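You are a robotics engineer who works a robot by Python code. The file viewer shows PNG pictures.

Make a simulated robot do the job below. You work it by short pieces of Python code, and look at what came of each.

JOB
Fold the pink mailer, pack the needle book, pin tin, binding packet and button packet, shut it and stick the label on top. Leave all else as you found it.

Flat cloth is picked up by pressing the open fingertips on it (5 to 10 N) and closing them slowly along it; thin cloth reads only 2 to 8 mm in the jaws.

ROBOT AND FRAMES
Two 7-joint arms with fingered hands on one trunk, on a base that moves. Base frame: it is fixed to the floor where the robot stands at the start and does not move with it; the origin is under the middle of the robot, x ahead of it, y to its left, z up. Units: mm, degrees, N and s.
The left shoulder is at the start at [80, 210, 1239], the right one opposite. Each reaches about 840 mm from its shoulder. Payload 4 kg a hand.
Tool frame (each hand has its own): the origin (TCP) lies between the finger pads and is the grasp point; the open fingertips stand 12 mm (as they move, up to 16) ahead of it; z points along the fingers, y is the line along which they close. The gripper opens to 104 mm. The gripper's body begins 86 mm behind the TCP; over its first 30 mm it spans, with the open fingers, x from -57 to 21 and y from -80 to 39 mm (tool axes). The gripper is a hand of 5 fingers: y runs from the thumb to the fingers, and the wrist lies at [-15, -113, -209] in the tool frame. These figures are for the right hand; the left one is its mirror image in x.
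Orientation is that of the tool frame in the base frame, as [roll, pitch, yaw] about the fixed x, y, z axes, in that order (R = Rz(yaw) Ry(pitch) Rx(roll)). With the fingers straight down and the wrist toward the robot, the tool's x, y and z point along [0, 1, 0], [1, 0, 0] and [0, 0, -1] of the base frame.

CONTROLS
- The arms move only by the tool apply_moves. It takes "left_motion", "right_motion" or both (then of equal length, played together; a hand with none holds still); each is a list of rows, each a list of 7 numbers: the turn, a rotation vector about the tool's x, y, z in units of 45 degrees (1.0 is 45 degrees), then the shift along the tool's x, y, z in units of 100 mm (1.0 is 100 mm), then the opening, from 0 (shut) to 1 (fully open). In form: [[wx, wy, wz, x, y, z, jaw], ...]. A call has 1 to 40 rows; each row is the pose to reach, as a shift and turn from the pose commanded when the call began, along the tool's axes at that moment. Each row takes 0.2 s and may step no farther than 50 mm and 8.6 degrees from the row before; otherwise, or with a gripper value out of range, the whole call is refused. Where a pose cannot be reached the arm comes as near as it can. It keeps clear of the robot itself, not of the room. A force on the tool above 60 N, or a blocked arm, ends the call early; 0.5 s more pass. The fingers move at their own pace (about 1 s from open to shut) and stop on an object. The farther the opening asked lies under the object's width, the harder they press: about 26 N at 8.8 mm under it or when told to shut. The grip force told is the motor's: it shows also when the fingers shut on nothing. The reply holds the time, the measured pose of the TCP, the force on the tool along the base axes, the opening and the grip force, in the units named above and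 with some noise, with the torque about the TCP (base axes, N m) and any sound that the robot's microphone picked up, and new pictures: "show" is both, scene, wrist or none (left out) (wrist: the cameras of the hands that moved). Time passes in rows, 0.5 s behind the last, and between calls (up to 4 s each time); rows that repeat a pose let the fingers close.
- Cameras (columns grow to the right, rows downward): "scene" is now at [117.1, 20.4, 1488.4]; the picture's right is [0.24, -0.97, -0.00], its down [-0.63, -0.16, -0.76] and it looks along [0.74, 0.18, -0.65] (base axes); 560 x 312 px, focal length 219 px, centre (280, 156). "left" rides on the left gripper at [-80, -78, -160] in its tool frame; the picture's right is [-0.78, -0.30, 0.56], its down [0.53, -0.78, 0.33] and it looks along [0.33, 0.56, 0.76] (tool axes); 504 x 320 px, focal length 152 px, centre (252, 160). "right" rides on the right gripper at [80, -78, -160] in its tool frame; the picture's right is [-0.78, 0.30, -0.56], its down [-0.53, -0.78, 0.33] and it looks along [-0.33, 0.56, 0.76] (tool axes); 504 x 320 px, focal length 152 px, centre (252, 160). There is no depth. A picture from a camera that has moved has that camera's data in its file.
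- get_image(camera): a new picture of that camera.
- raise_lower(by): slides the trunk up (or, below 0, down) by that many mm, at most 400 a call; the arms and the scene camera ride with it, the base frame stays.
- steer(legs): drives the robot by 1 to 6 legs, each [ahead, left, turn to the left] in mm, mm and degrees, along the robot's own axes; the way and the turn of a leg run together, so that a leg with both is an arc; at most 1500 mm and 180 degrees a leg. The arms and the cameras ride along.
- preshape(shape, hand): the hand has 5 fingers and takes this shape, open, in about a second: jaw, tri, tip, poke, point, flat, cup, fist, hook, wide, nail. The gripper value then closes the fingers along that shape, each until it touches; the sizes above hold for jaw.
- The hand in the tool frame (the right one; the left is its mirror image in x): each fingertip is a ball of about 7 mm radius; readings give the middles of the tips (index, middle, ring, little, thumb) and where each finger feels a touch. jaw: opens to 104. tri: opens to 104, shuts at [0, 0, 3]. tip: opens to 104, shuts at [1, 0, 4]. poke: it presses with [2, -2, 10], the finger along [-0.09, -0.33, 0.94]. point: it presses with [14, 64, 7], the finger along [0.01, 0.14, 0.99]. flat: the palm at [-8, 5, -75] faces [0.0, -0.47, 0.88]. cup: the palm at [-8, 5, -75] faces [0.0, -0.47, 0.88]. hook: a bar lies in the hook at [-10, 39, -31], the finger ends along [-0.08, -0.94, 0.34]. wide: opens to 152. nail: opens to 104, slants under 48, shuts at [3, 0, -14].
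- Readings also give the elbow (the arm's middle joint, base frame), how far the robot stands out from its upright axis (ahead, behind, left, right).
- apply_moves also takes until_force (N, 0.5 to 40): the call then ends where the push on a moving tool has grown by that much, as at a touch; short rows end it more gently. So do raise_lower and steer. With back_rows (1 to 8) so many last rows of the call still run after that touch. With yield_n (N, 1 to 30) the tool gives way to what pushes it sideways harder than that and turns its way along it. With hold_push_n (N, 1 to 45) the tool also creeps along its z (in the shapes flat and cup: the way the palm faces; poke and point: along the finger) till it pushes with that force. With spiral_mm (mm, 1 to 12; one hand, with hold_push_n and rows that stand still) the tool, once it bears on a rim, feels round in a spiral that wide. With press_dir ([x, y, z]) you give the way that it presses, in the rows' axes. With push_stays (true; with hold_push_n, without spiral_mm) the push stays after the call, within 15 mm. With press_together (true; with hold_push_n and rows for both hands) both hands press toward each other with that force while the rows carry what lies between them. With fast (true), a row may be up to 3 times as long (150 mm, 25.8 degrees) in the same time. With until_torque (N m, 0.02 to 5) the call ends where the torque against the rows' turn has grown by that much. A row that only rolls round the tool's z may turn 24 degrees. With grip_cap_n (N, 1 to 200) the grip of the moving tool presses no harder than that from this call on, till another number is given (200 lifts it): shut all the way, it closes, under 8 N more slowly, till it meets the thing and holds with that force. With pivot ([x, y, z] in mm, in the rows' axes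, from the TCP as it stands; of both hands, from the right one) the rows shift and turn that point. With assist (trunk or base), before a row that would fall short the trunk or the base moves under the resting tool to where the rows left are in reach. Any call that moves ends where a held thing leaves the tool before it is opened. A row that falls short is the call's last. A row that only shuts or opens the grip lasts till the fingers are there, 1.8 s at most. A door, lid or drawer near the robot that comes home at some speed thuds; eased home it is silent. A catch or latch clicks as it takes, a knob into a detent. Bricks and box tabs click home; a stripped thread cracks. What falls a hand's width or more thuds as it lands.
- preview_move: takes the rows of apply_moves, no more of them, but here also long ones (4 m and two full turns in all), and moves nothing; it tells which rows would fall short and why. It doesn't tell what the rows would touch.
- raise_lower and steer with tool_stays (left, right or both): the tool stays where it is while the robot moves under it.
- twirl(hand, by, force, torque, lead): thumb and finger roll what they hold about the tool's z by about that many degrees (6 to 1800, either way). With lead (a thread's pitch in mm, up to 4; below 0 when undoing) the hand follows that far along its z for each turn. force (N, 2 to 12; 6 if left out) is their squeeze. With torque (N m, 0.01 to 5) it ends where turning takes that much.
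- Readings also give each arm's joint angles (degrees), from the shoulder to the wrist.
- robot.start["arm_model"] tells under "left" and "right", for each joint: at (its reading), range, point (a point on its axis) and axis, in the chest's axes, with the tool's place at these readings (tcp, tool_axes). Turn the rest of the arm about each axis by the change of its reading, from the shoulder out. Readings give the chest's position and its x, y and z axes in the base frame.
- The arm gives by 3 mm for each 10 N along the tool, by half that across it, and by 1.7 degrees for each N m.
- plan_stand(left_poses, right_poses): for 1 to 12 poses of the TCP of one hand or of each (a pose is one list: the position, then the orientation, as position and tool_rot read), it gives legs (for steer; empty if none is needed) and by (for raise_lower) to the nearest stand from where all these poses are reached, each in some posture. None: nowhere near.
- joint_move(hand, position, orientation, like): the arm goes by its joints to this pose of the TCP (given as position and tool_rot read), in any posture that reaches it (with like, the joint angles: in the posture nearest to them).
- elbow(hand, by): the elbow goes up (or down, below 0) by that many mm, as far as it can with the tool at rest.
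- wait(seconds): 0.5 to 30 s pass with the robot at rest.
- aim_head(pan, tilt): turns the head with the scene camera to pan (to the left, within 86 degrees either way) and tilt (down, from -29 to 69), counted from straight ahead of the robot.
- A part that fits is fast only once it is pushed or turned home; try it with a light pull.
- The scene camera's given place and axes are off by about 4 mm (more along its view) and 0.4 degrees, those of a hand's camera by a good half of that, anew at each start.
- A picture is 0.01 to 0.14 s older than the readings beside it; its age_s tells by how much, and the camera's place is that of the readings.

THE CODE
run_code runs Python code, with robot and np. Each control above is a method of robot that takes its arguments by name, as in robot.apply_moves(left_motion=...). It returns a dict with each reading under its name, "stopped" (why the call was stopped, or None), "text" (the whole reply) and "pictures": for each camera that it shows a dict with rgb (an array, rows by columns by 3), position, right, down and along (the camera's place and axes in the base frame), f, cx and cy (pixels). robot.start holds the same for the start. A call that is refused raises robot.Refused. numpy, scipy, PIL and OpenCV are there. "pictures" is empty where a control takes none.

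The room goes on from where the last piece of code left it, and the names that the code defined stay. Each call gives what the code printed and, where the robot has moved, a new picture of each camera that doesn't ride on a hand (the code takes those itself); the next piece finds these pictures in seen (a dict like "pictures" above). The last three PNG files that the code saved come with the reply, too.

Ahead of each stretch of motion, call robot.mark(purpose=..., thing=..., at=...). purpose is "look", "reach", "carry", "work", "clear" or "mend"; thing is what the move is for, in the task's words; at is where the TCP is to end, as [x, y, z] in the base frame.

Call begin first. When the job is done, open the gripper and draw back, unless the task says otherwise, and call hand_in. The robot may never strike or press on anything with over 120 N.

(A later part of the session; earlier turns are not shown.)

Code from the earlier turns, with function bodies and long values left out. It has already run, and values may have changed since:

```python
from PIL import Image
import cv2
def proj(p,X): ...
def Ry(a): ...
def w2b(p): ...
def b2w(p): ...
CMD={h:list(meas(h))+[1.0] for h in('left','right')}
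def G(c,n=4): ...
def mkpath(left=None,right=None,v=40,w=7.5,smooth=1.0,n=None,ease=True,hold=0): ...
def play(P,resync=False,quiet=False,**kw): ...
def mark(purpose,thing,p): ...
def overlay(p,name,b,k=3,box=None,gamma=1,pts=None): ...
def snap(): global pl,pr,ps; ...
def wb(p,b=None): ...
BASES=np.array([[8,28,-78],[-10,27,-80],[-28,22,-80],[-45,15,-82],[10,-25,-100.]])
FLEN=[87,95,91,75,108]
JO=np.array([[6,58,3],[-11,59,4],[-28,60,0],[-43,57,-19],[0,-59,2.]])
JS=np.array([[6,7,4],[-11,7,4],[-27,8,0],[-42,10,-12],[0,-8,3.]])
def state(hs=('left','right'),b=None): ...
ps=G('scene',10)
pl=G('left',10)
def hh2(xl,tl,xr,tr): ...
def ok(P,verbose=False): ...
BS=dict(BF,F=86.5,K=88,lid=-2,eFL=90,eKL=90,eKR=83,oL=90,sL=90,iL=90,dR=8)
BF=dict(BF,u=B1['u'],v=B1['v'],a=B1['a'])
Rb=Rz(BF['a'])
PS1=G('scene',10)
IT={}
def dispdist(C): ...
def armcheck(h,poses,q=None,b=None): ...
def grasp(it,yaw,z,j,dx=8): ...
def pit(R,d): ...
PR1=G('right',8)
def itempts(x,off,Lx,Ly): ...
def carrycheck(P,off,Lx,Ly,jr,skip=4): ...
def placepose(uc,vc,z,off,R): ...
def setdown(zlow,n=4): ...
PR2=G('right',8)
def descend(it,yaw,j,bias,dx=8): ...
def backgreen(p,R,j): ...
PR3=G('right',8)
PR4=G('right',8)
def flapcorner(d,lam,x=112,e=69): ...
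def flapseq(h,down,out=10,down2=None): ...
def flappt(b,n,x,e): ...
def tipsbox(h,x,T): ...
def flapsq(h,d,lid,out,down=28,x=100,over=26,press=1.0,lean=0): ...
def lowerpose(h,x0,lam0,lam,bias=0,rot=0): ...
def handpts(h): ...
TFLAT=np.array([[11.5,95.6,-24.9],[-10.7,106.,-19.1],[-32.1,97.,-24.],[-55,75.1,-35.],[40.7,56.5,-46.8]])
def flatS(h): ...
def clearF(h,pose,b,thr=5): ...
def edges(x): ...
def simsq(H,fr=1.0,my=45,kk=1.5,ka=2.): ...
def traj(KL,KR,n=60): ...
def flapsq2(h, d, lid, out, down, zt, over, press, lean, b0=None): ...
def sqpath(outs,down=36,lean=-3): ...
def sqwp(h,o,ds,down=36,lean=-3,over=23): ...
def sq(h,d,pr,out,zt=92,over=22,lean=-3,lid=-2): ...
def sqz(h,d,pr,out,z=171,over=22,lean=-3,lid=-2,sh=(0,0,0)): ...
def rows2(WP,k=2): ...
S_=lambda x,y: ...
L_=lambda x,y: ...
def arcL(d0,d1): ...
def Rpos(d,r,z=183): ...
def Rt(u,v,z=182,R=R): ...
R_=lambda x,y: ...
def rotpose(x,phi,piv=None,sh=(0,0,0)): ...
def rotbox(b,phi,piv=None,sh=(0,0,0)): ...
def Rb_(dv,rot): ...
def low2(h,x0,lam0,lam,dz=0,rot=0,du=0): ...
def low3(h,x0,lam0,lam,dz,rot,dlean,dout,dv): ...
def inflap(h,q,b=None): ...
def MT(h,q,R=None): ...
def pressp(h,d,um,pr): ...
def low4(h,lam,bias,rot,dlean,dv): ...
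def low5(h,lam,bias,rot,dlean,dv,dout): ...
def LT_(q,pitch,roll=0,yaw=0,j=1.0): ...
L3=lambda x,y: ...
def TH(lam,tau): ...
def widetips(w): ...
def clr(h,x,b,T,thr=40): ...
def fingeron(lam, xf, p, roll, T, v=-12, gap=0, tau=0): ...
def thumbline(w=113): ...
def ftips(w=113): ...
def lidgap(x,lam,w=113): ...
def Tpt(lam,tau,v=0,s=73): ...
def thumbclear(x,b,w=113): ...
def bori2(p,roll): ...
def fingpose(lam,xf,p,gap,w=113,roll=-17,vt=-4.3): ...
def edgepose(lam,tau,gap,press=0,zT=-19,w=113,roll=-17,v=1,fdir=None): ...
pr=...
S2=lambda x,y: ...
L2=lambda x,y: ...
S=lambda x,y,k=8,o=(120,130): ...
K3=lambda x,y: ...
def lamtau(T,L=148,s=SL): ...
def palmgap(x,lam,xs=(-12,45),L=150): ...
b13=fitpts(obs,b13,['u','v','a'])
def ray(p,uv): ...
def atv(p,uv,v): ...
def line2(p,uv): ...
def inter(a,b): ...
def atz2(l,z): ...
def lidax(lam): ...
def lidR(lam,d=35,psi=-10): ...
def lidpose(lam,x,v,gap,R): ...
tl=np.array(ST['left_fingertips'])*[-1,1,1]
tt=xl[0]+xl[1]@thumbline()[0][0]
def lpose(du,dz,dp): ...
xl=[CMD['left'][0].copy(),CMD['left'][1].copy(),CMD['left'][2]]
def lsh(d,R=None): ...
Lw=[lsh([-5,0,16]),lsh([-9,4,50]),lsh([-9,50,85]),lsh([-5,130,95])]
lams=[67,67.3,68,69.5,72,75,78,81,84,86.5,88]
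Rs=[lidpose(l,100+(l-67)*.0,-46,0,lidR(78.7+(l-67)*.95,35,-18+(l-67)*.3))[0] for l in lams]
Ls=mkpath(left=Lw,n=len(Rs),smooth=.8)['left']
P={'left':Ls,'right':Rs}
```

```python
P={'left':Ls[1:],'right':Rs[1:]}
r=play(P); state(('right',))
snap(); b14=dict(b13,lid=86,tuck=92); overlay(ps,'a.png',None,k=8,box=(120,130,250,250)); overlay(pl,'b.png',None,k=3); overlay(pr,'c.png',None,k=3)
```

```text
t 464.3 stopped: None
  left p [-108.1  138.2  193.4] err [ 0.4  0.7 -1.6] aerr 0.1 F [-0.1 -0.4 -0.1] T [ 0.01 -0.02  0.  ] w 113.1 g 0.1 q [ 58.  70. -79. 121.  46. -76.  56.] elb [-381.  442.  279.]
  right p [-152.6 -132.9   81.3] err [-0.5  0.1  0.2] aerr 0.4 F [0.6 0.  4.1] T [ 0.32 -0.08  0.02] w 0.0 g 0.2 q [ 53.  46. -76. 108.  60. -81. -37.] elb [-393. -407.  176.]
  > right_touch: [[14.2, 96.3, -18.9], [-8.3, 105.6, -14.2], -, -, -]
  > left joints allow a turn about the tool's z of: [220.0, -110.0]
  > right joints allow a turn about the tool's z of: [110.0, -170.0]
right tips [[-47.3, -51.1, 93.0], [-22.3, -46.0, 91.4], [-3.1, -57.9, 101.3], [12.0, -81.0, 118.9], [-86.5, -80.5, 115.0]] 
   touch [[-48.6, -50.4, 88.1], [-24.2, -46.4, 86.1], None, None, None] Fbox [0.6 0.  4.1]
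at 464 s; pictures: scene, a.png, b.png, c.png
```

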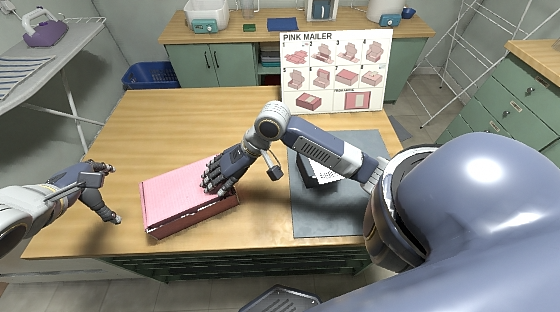

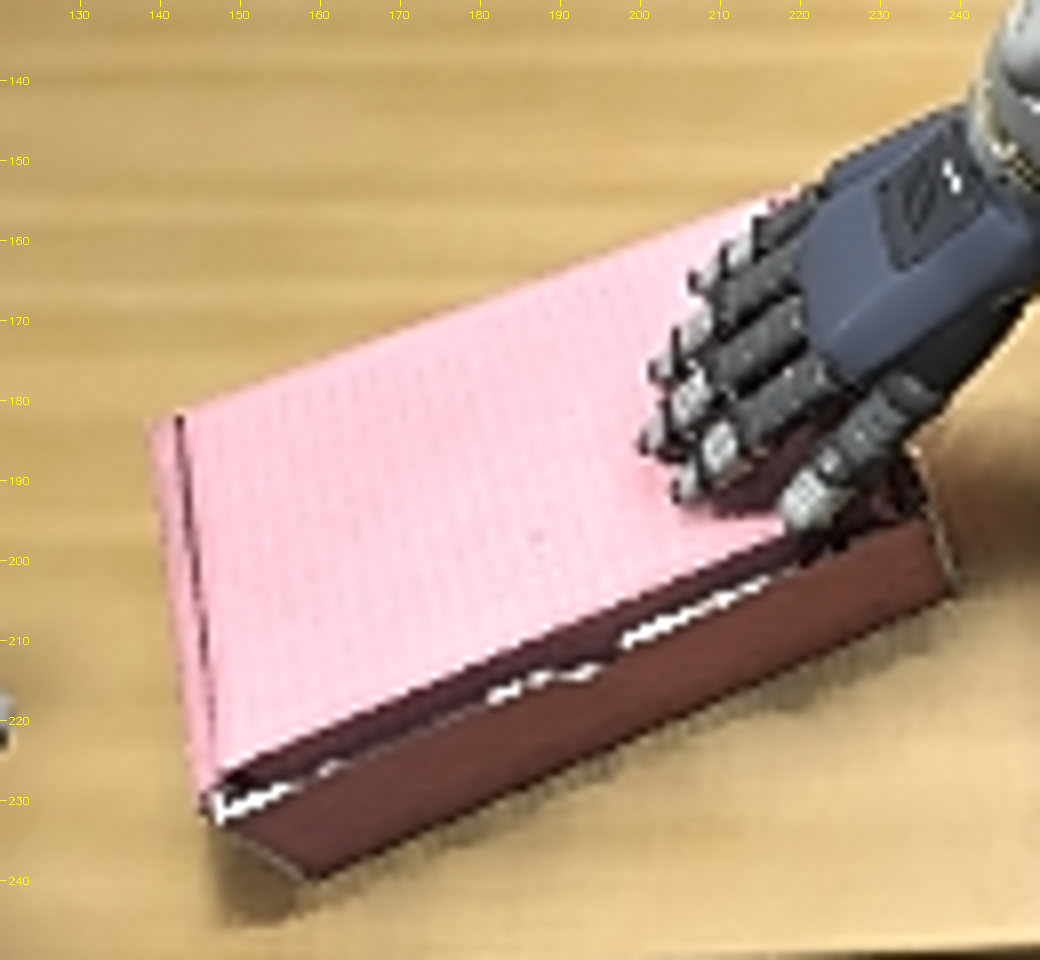

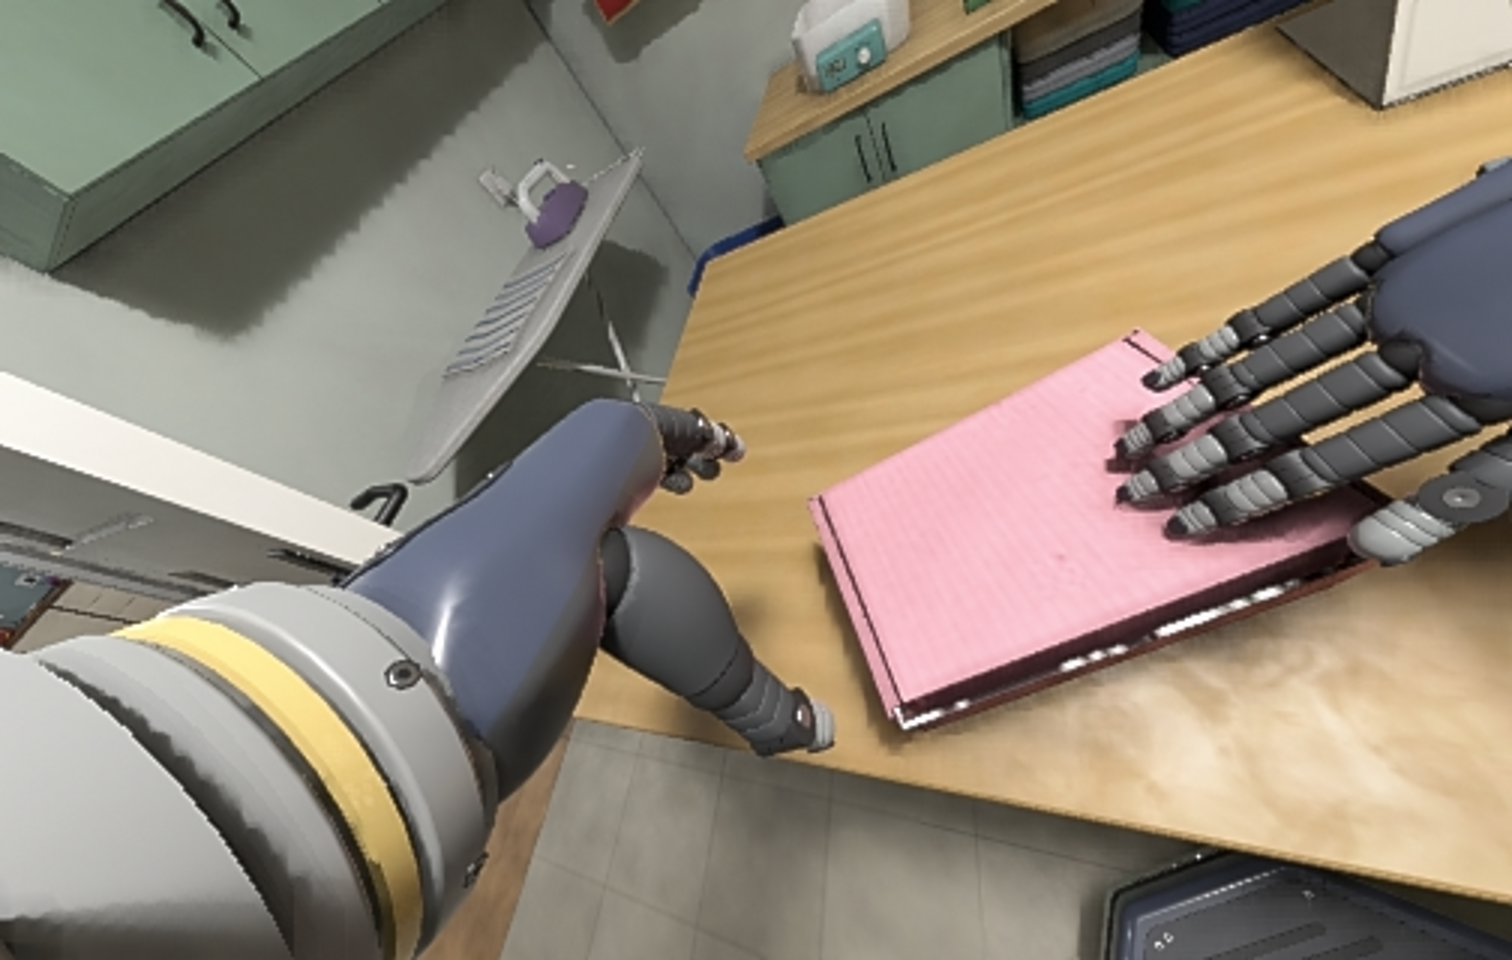

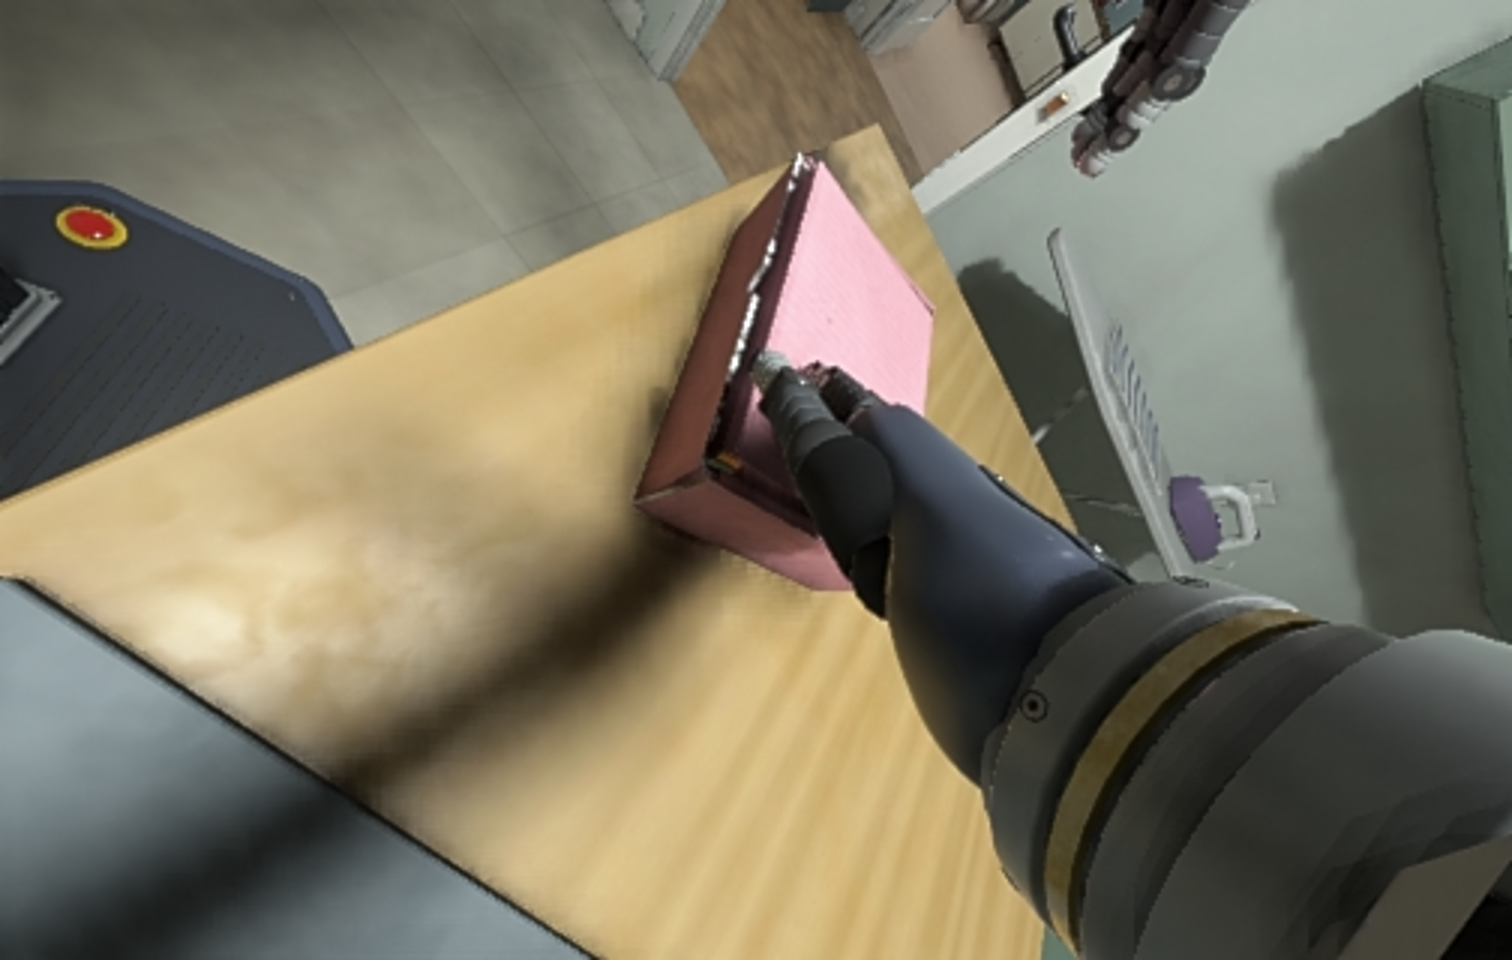

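```python
x0=CMD['right']
P={'right':[[x0[0]+np.array([0,0,-s]),x0[1],x0[2]] for s in np.arange(2.5,18,2.5)]}
mark('work','press the lid of the pink mailer home',P['right'][-1][0])
if ok(P):
    r=play(P,until_force=6); state(('right',))
    snap(); overlay(ps,'a.png',None,k=8,box=(120,130,250,250)); overlay(pl,'b.png',None,k=6,box=(255,90,504,260)); overlay(pr,'c.png',None,k=7,box=(190,30,350,210))
```

```text
t 466.4 stopped: stopped in row 7 (right hand): the force on the tool changed by as much as was asked; the commanded pose now lies on the row's line, as far along as the tool got
  left p [-108.2  138.2  193.5] err [ 0.3  0.8 -1.5] aerr 0.1 F [-0.3 -0.6 -0.2] T [-0.01  0.04 -0.01] w 113.1 g 0.1 q [ 58.  70. -79. 121.  46. -76.  56.] elb [-378.  442.  281.]
  right p [-153.4 -131.1   68.2] err [0.  0.1 1. ] aerr 0.0 F [0.5 0.4 3.5] T [ 0.37 -0.16 -0.01] w 0.0 g 0.2 q [ 55.  43. -77. 107.  59. -80. -39.] elb [-406. -403.  165.]
  > right_touch: [-, [-10.0, 106.2, -14.3], -, -, -]
  > right joints allow a turn about the tool's z of: [120.0, -170.0]
  > stopped in row 7 (right hand): the force on the tool changed by as much as was asked; the commanded pose now lies on the row's line, as far along as the tool got
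right tips [[-47.9, -49.5, 81.5], [-22.3, -44.4, 81.1], [-3.8, -56.7, 89.9], [11.2, -80.0, 107.2], [-87.3, -79.2, 102.9]] 
   touch [None, [-23.1, -44.6, 75.2], None, None, None] Fbox [0.5 0.4 3.5]
at 466 s; pictures: scene, a.png, b.png, c.png
```

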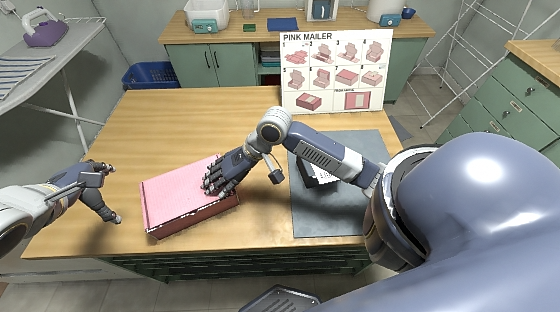

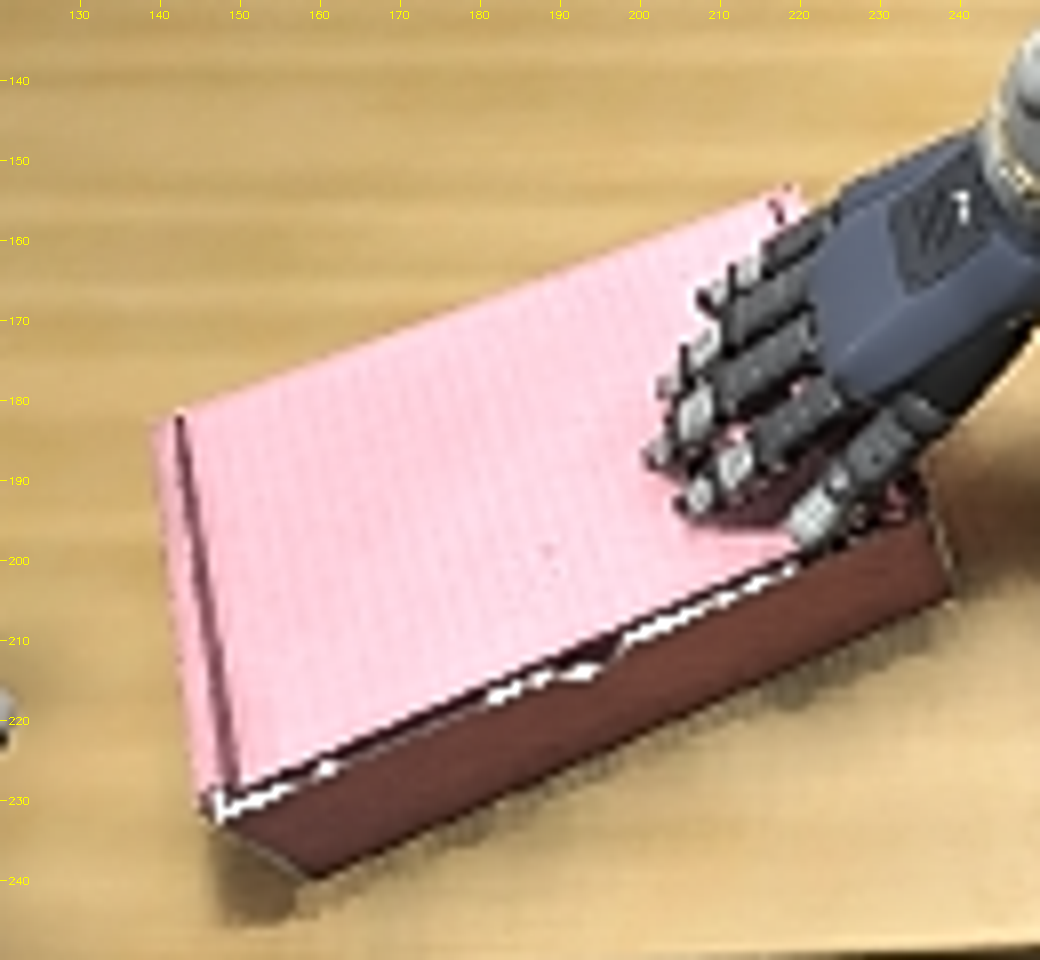

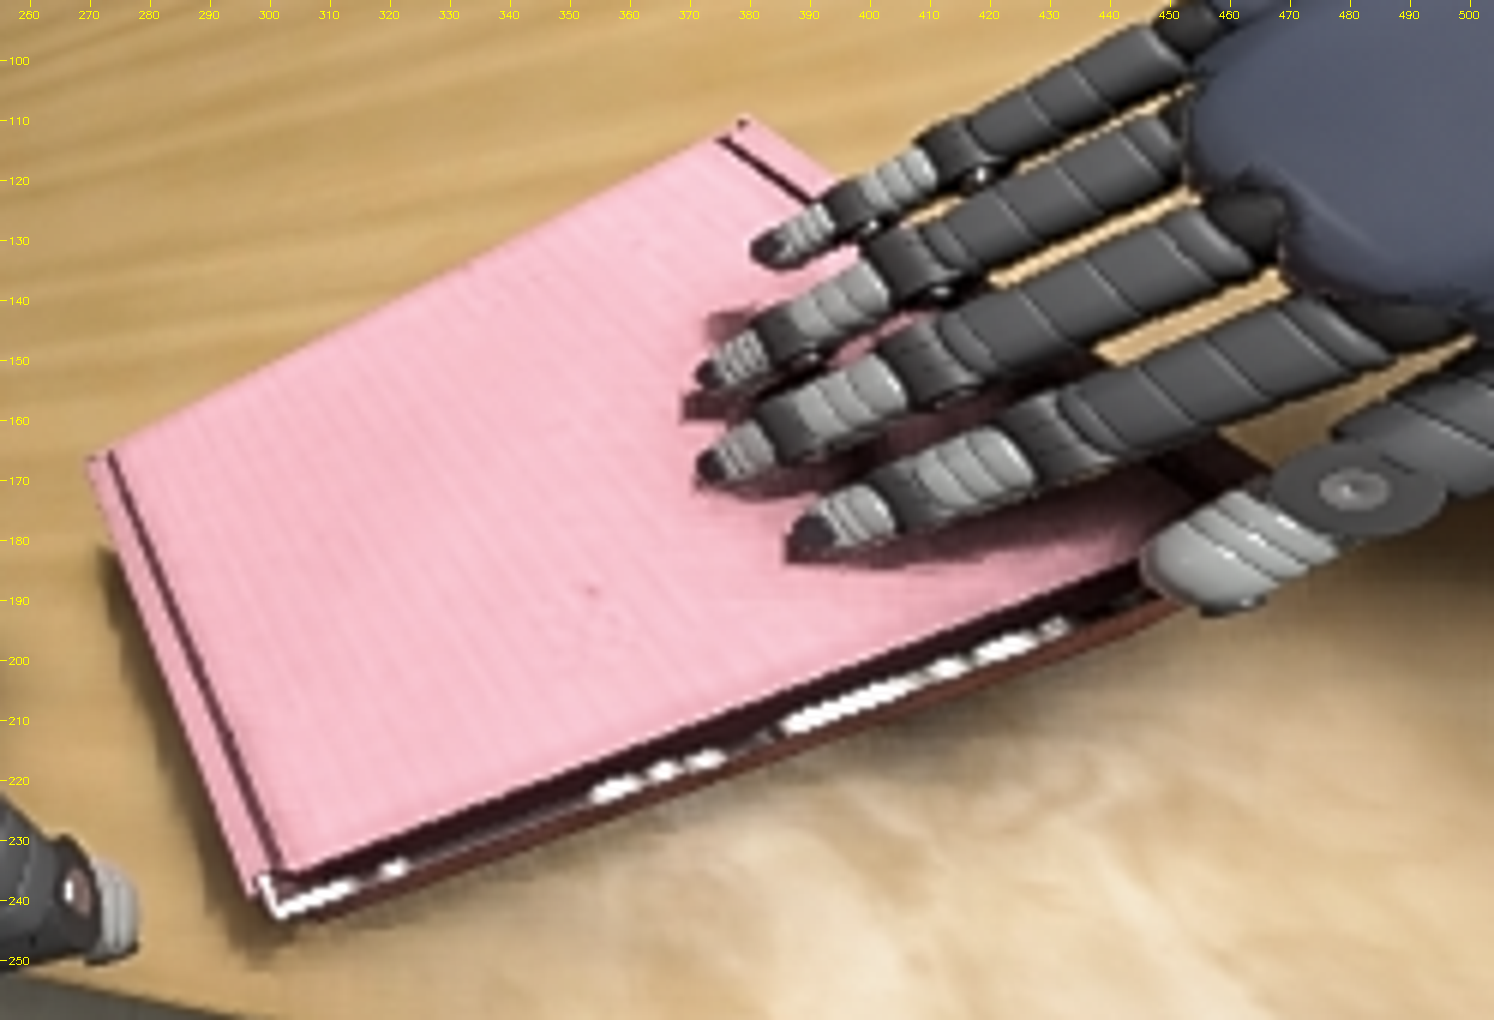

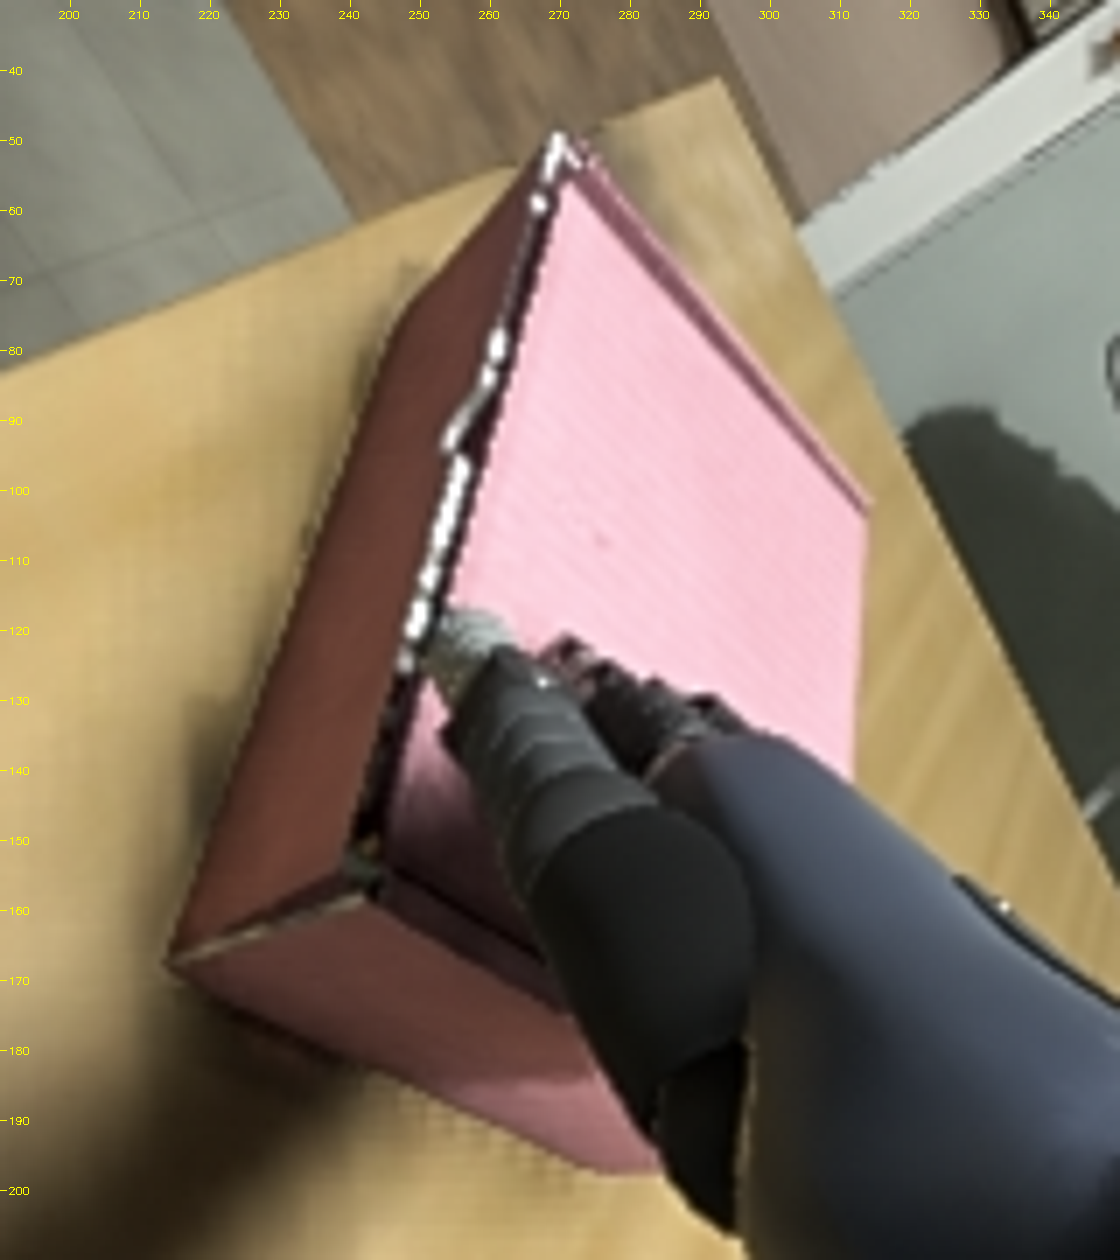

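```python
print(IT['lab'],IT['disp'])
ims=[]
for nm,p in (('PS1',PS1),('PR1',PR1),('PR2',PR2),('PR3',PR3),('PR4',PR4)):
    c=proj(p,w2b([-225,-368,70])); print(nm,b2w(p['position']).round(),c.round())
    h,w=p['rgb'].shape[:2]; x0=int(np.clip(c[0]-60,0,w-120)); y0=int(np.clip(c[1]-55,0,h-110))
    ims.append(overlay(p,None,None,k=5,box=(x0,y0,x0+120,y0+110)))
ims.append(np.zeros_like(ims[0]))
Image.fromarray(np.vstack([np.hstack(ims[:3]),np.hstack(ims[3:])])).save('a.png')
acc=np.mean([G('scene')['rgb'].astype(float) for _ in range(8)],0); pm=dict(ps,rgb=acc)
overlay(pm,'b.png',None,k=10,box=(275,25,400,120))
```

```text
{'u': -237.43990874795517, 'v': -365.5932273056431, 'z': 80.70249366377114, 'a': -16.411742701852937, 'L': 119.13305466920086, 'W': 77.65122258549555} {'u': -208.82475167245488, 'v': -373.34821237314776, 'z': 78.04960463117743, 'a': -15.893449436322403, 'L': 106.41843294740966, 'W': 117.30858218811898}
PS1 [-496.  -53.  620.] [322. 164.]
PR1 [-244. -411.  233.] [ 72. 204.]
PR2 [-230. -510.  215.] [168.  83.]
PR3 [-409. -301.  214.] [203.  63.]
PR4 [-440. -509.  216.] [278. 102.]
at 466 s; pictures: a.png, b.png
```

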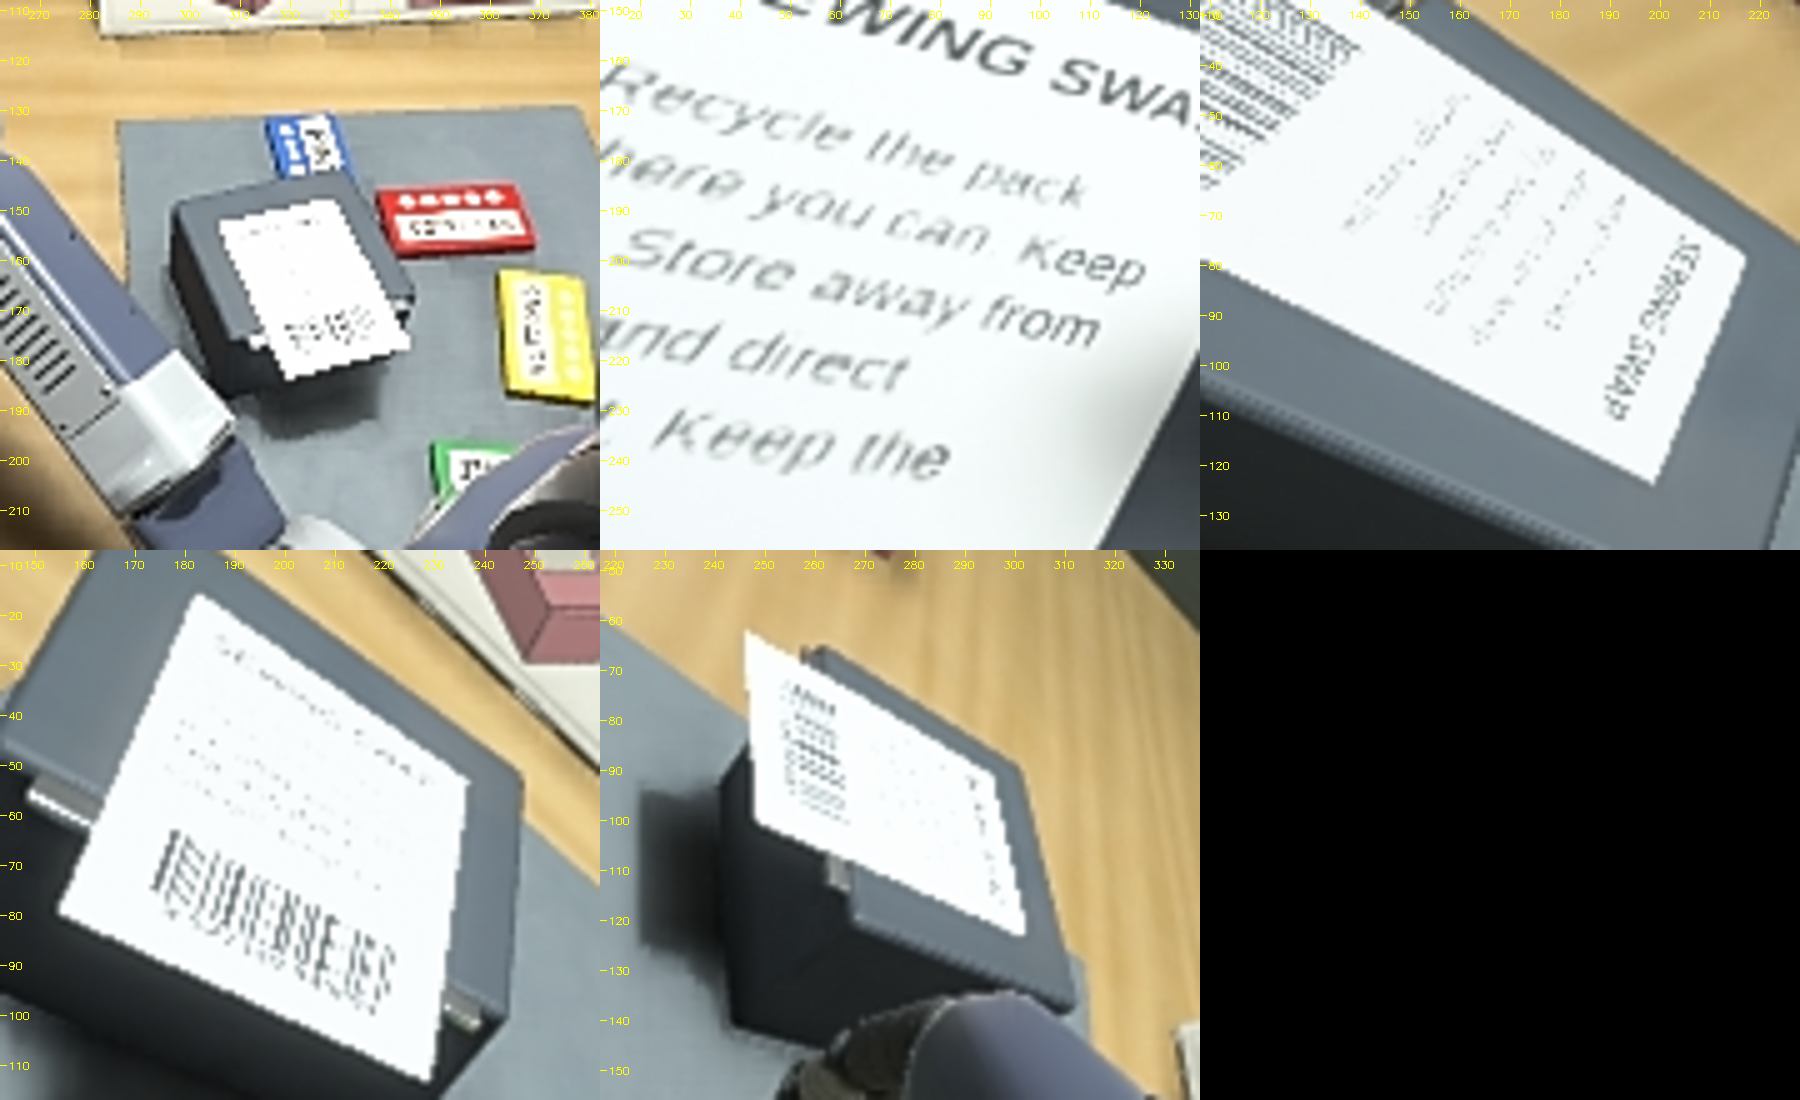

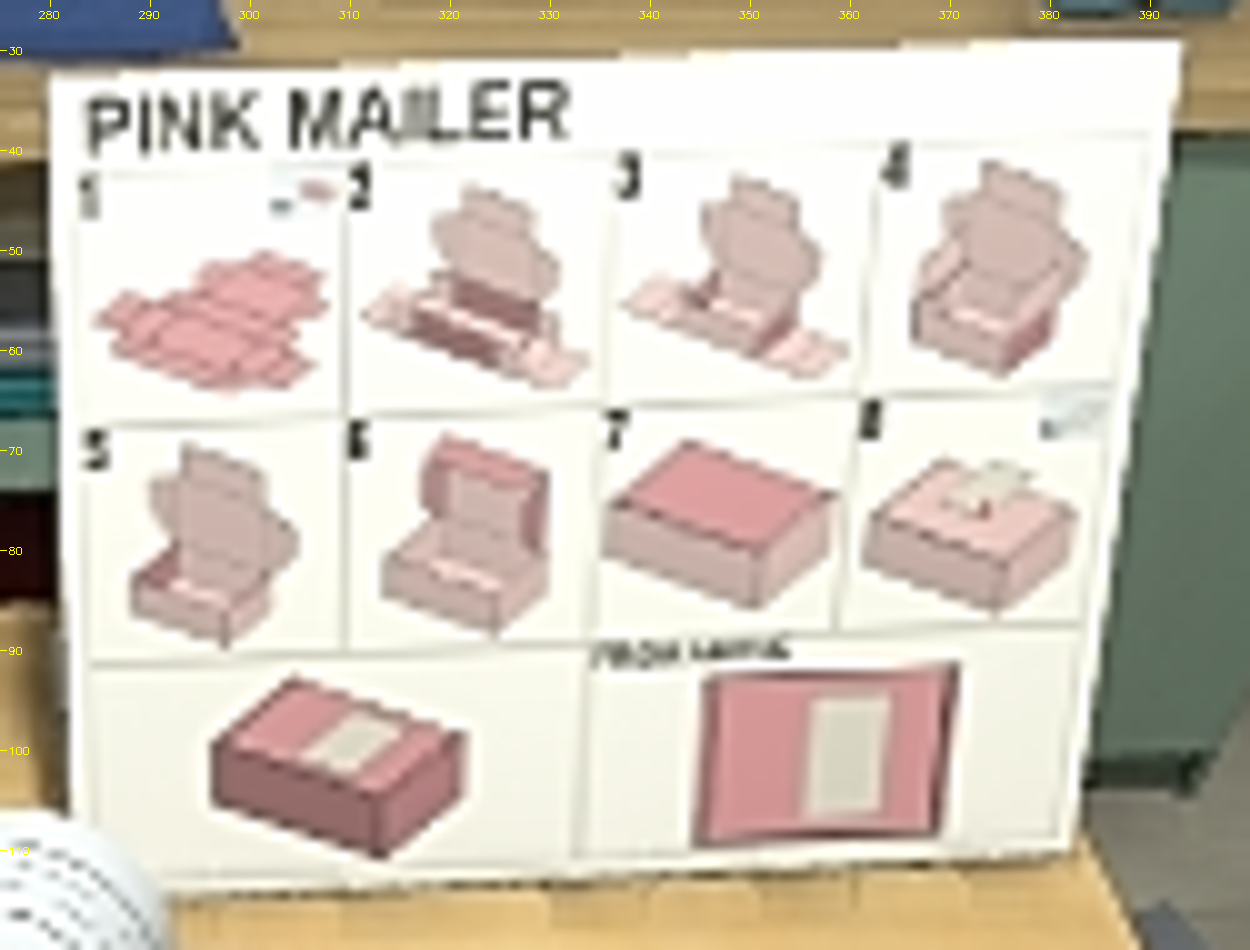

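```python
ims=[overlay(p,None,None,k=2) for p in (PR1,PR2,PR3,PR4)]
Image.fromarray(np.vstack([np.hstack(ims[:2]),np.hstack(ims[2:])])).save('a.png')
src=np.float32([[275+50/10,25+72/10],[275+1182/10,25+40/10],[275+1075/10,25+852/10],[275+72/10,25+895/10]])-0.5
Hm=cv2.getPerspectiveTransform(src,np.float32([[0,0],[1400,0],[1400,1200],[0,1200]]))
out=cv2.warpPerspective(acc.astype(np.uint8),Hm,(1400,1200),flags=cv2.INTER_CUBIC)
Image.fromarray(out[780:,:]).save('b.png')
```

```text
at 466 s; pictures: b.png
```

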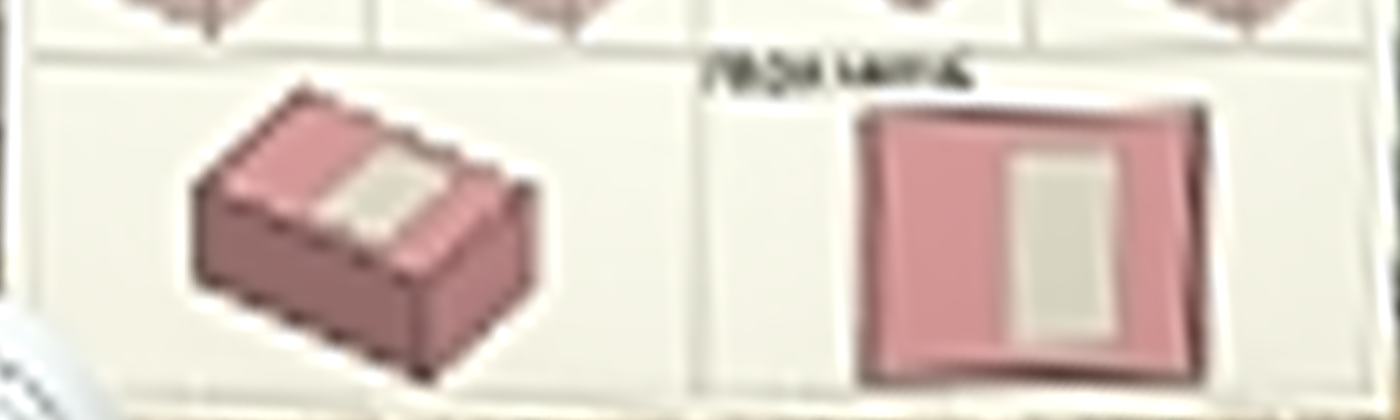

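View a.png

```text
The path a.png is not an absolute path, it should start with `/`. Maybe you meant /a.png?
```

```python
ims=[overlay(p,None,None,k=2) for p in (PR1,PR2,PR3,PR4)]
Image.fromarray(np.vstack([np.hstack(ims[:2]),np.hstack(ims[2:])])).resize((1800,1143)).save('d.png')
```

```text
at 466 s; pictures: d.png
```

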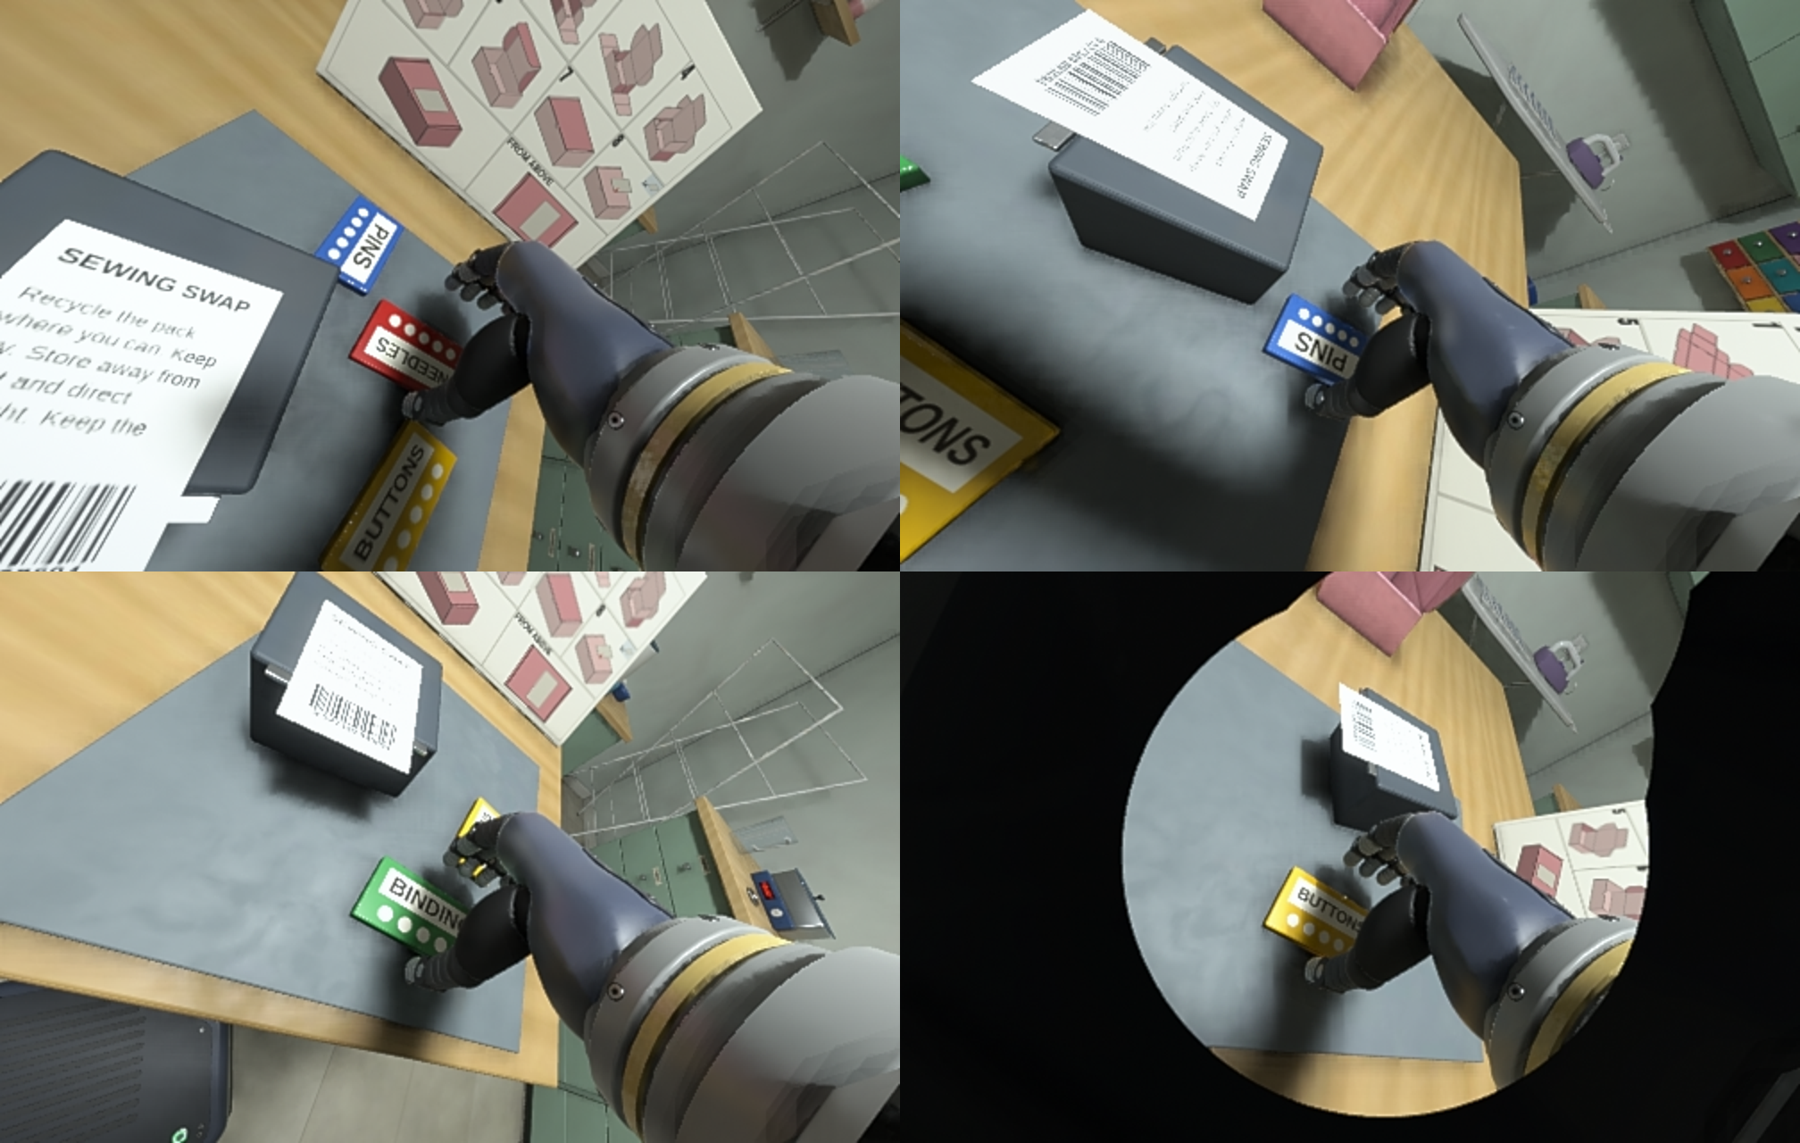

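```python
overlay(PR1,'a.png',None,k=14,box=(268,70,378,150))
am=robot.start['arm_model']['right']; print(am.keys() if isinstance(am,dict) else type(am))
print([ (j['range']) for j in (am['joints'] if isinstance(am,dict) and 'joints' in am else [])])
print(BASES,FLEN,JO,JS)
```

```text
dict_keys(['at', 'range', 'point', 'axis', 'slides', 'tcp', 'tool_axes'])
[]
[[   8.   28.  -78.]
 [ -10.   27.  -80.]
 [ -28.   22.  -80.]
 [ -45.   15.  -82.]
 [  10.  -25. -100.]] [87, 95, 91, 75, 108] [[  6.  58.   3.]
 [-11.  59.   4.]
 [-28.  60.   0.]
 [-43.  57. -19.]
 [  0. -59.   2.]] [[  6.   7.   4.]
 [-11.   7.   4.]
 [-27.   8.   0.]
 [-42.  10. -12.]
 [  0.  -8.   3.]]
at 466 s; pictures: a.png
```

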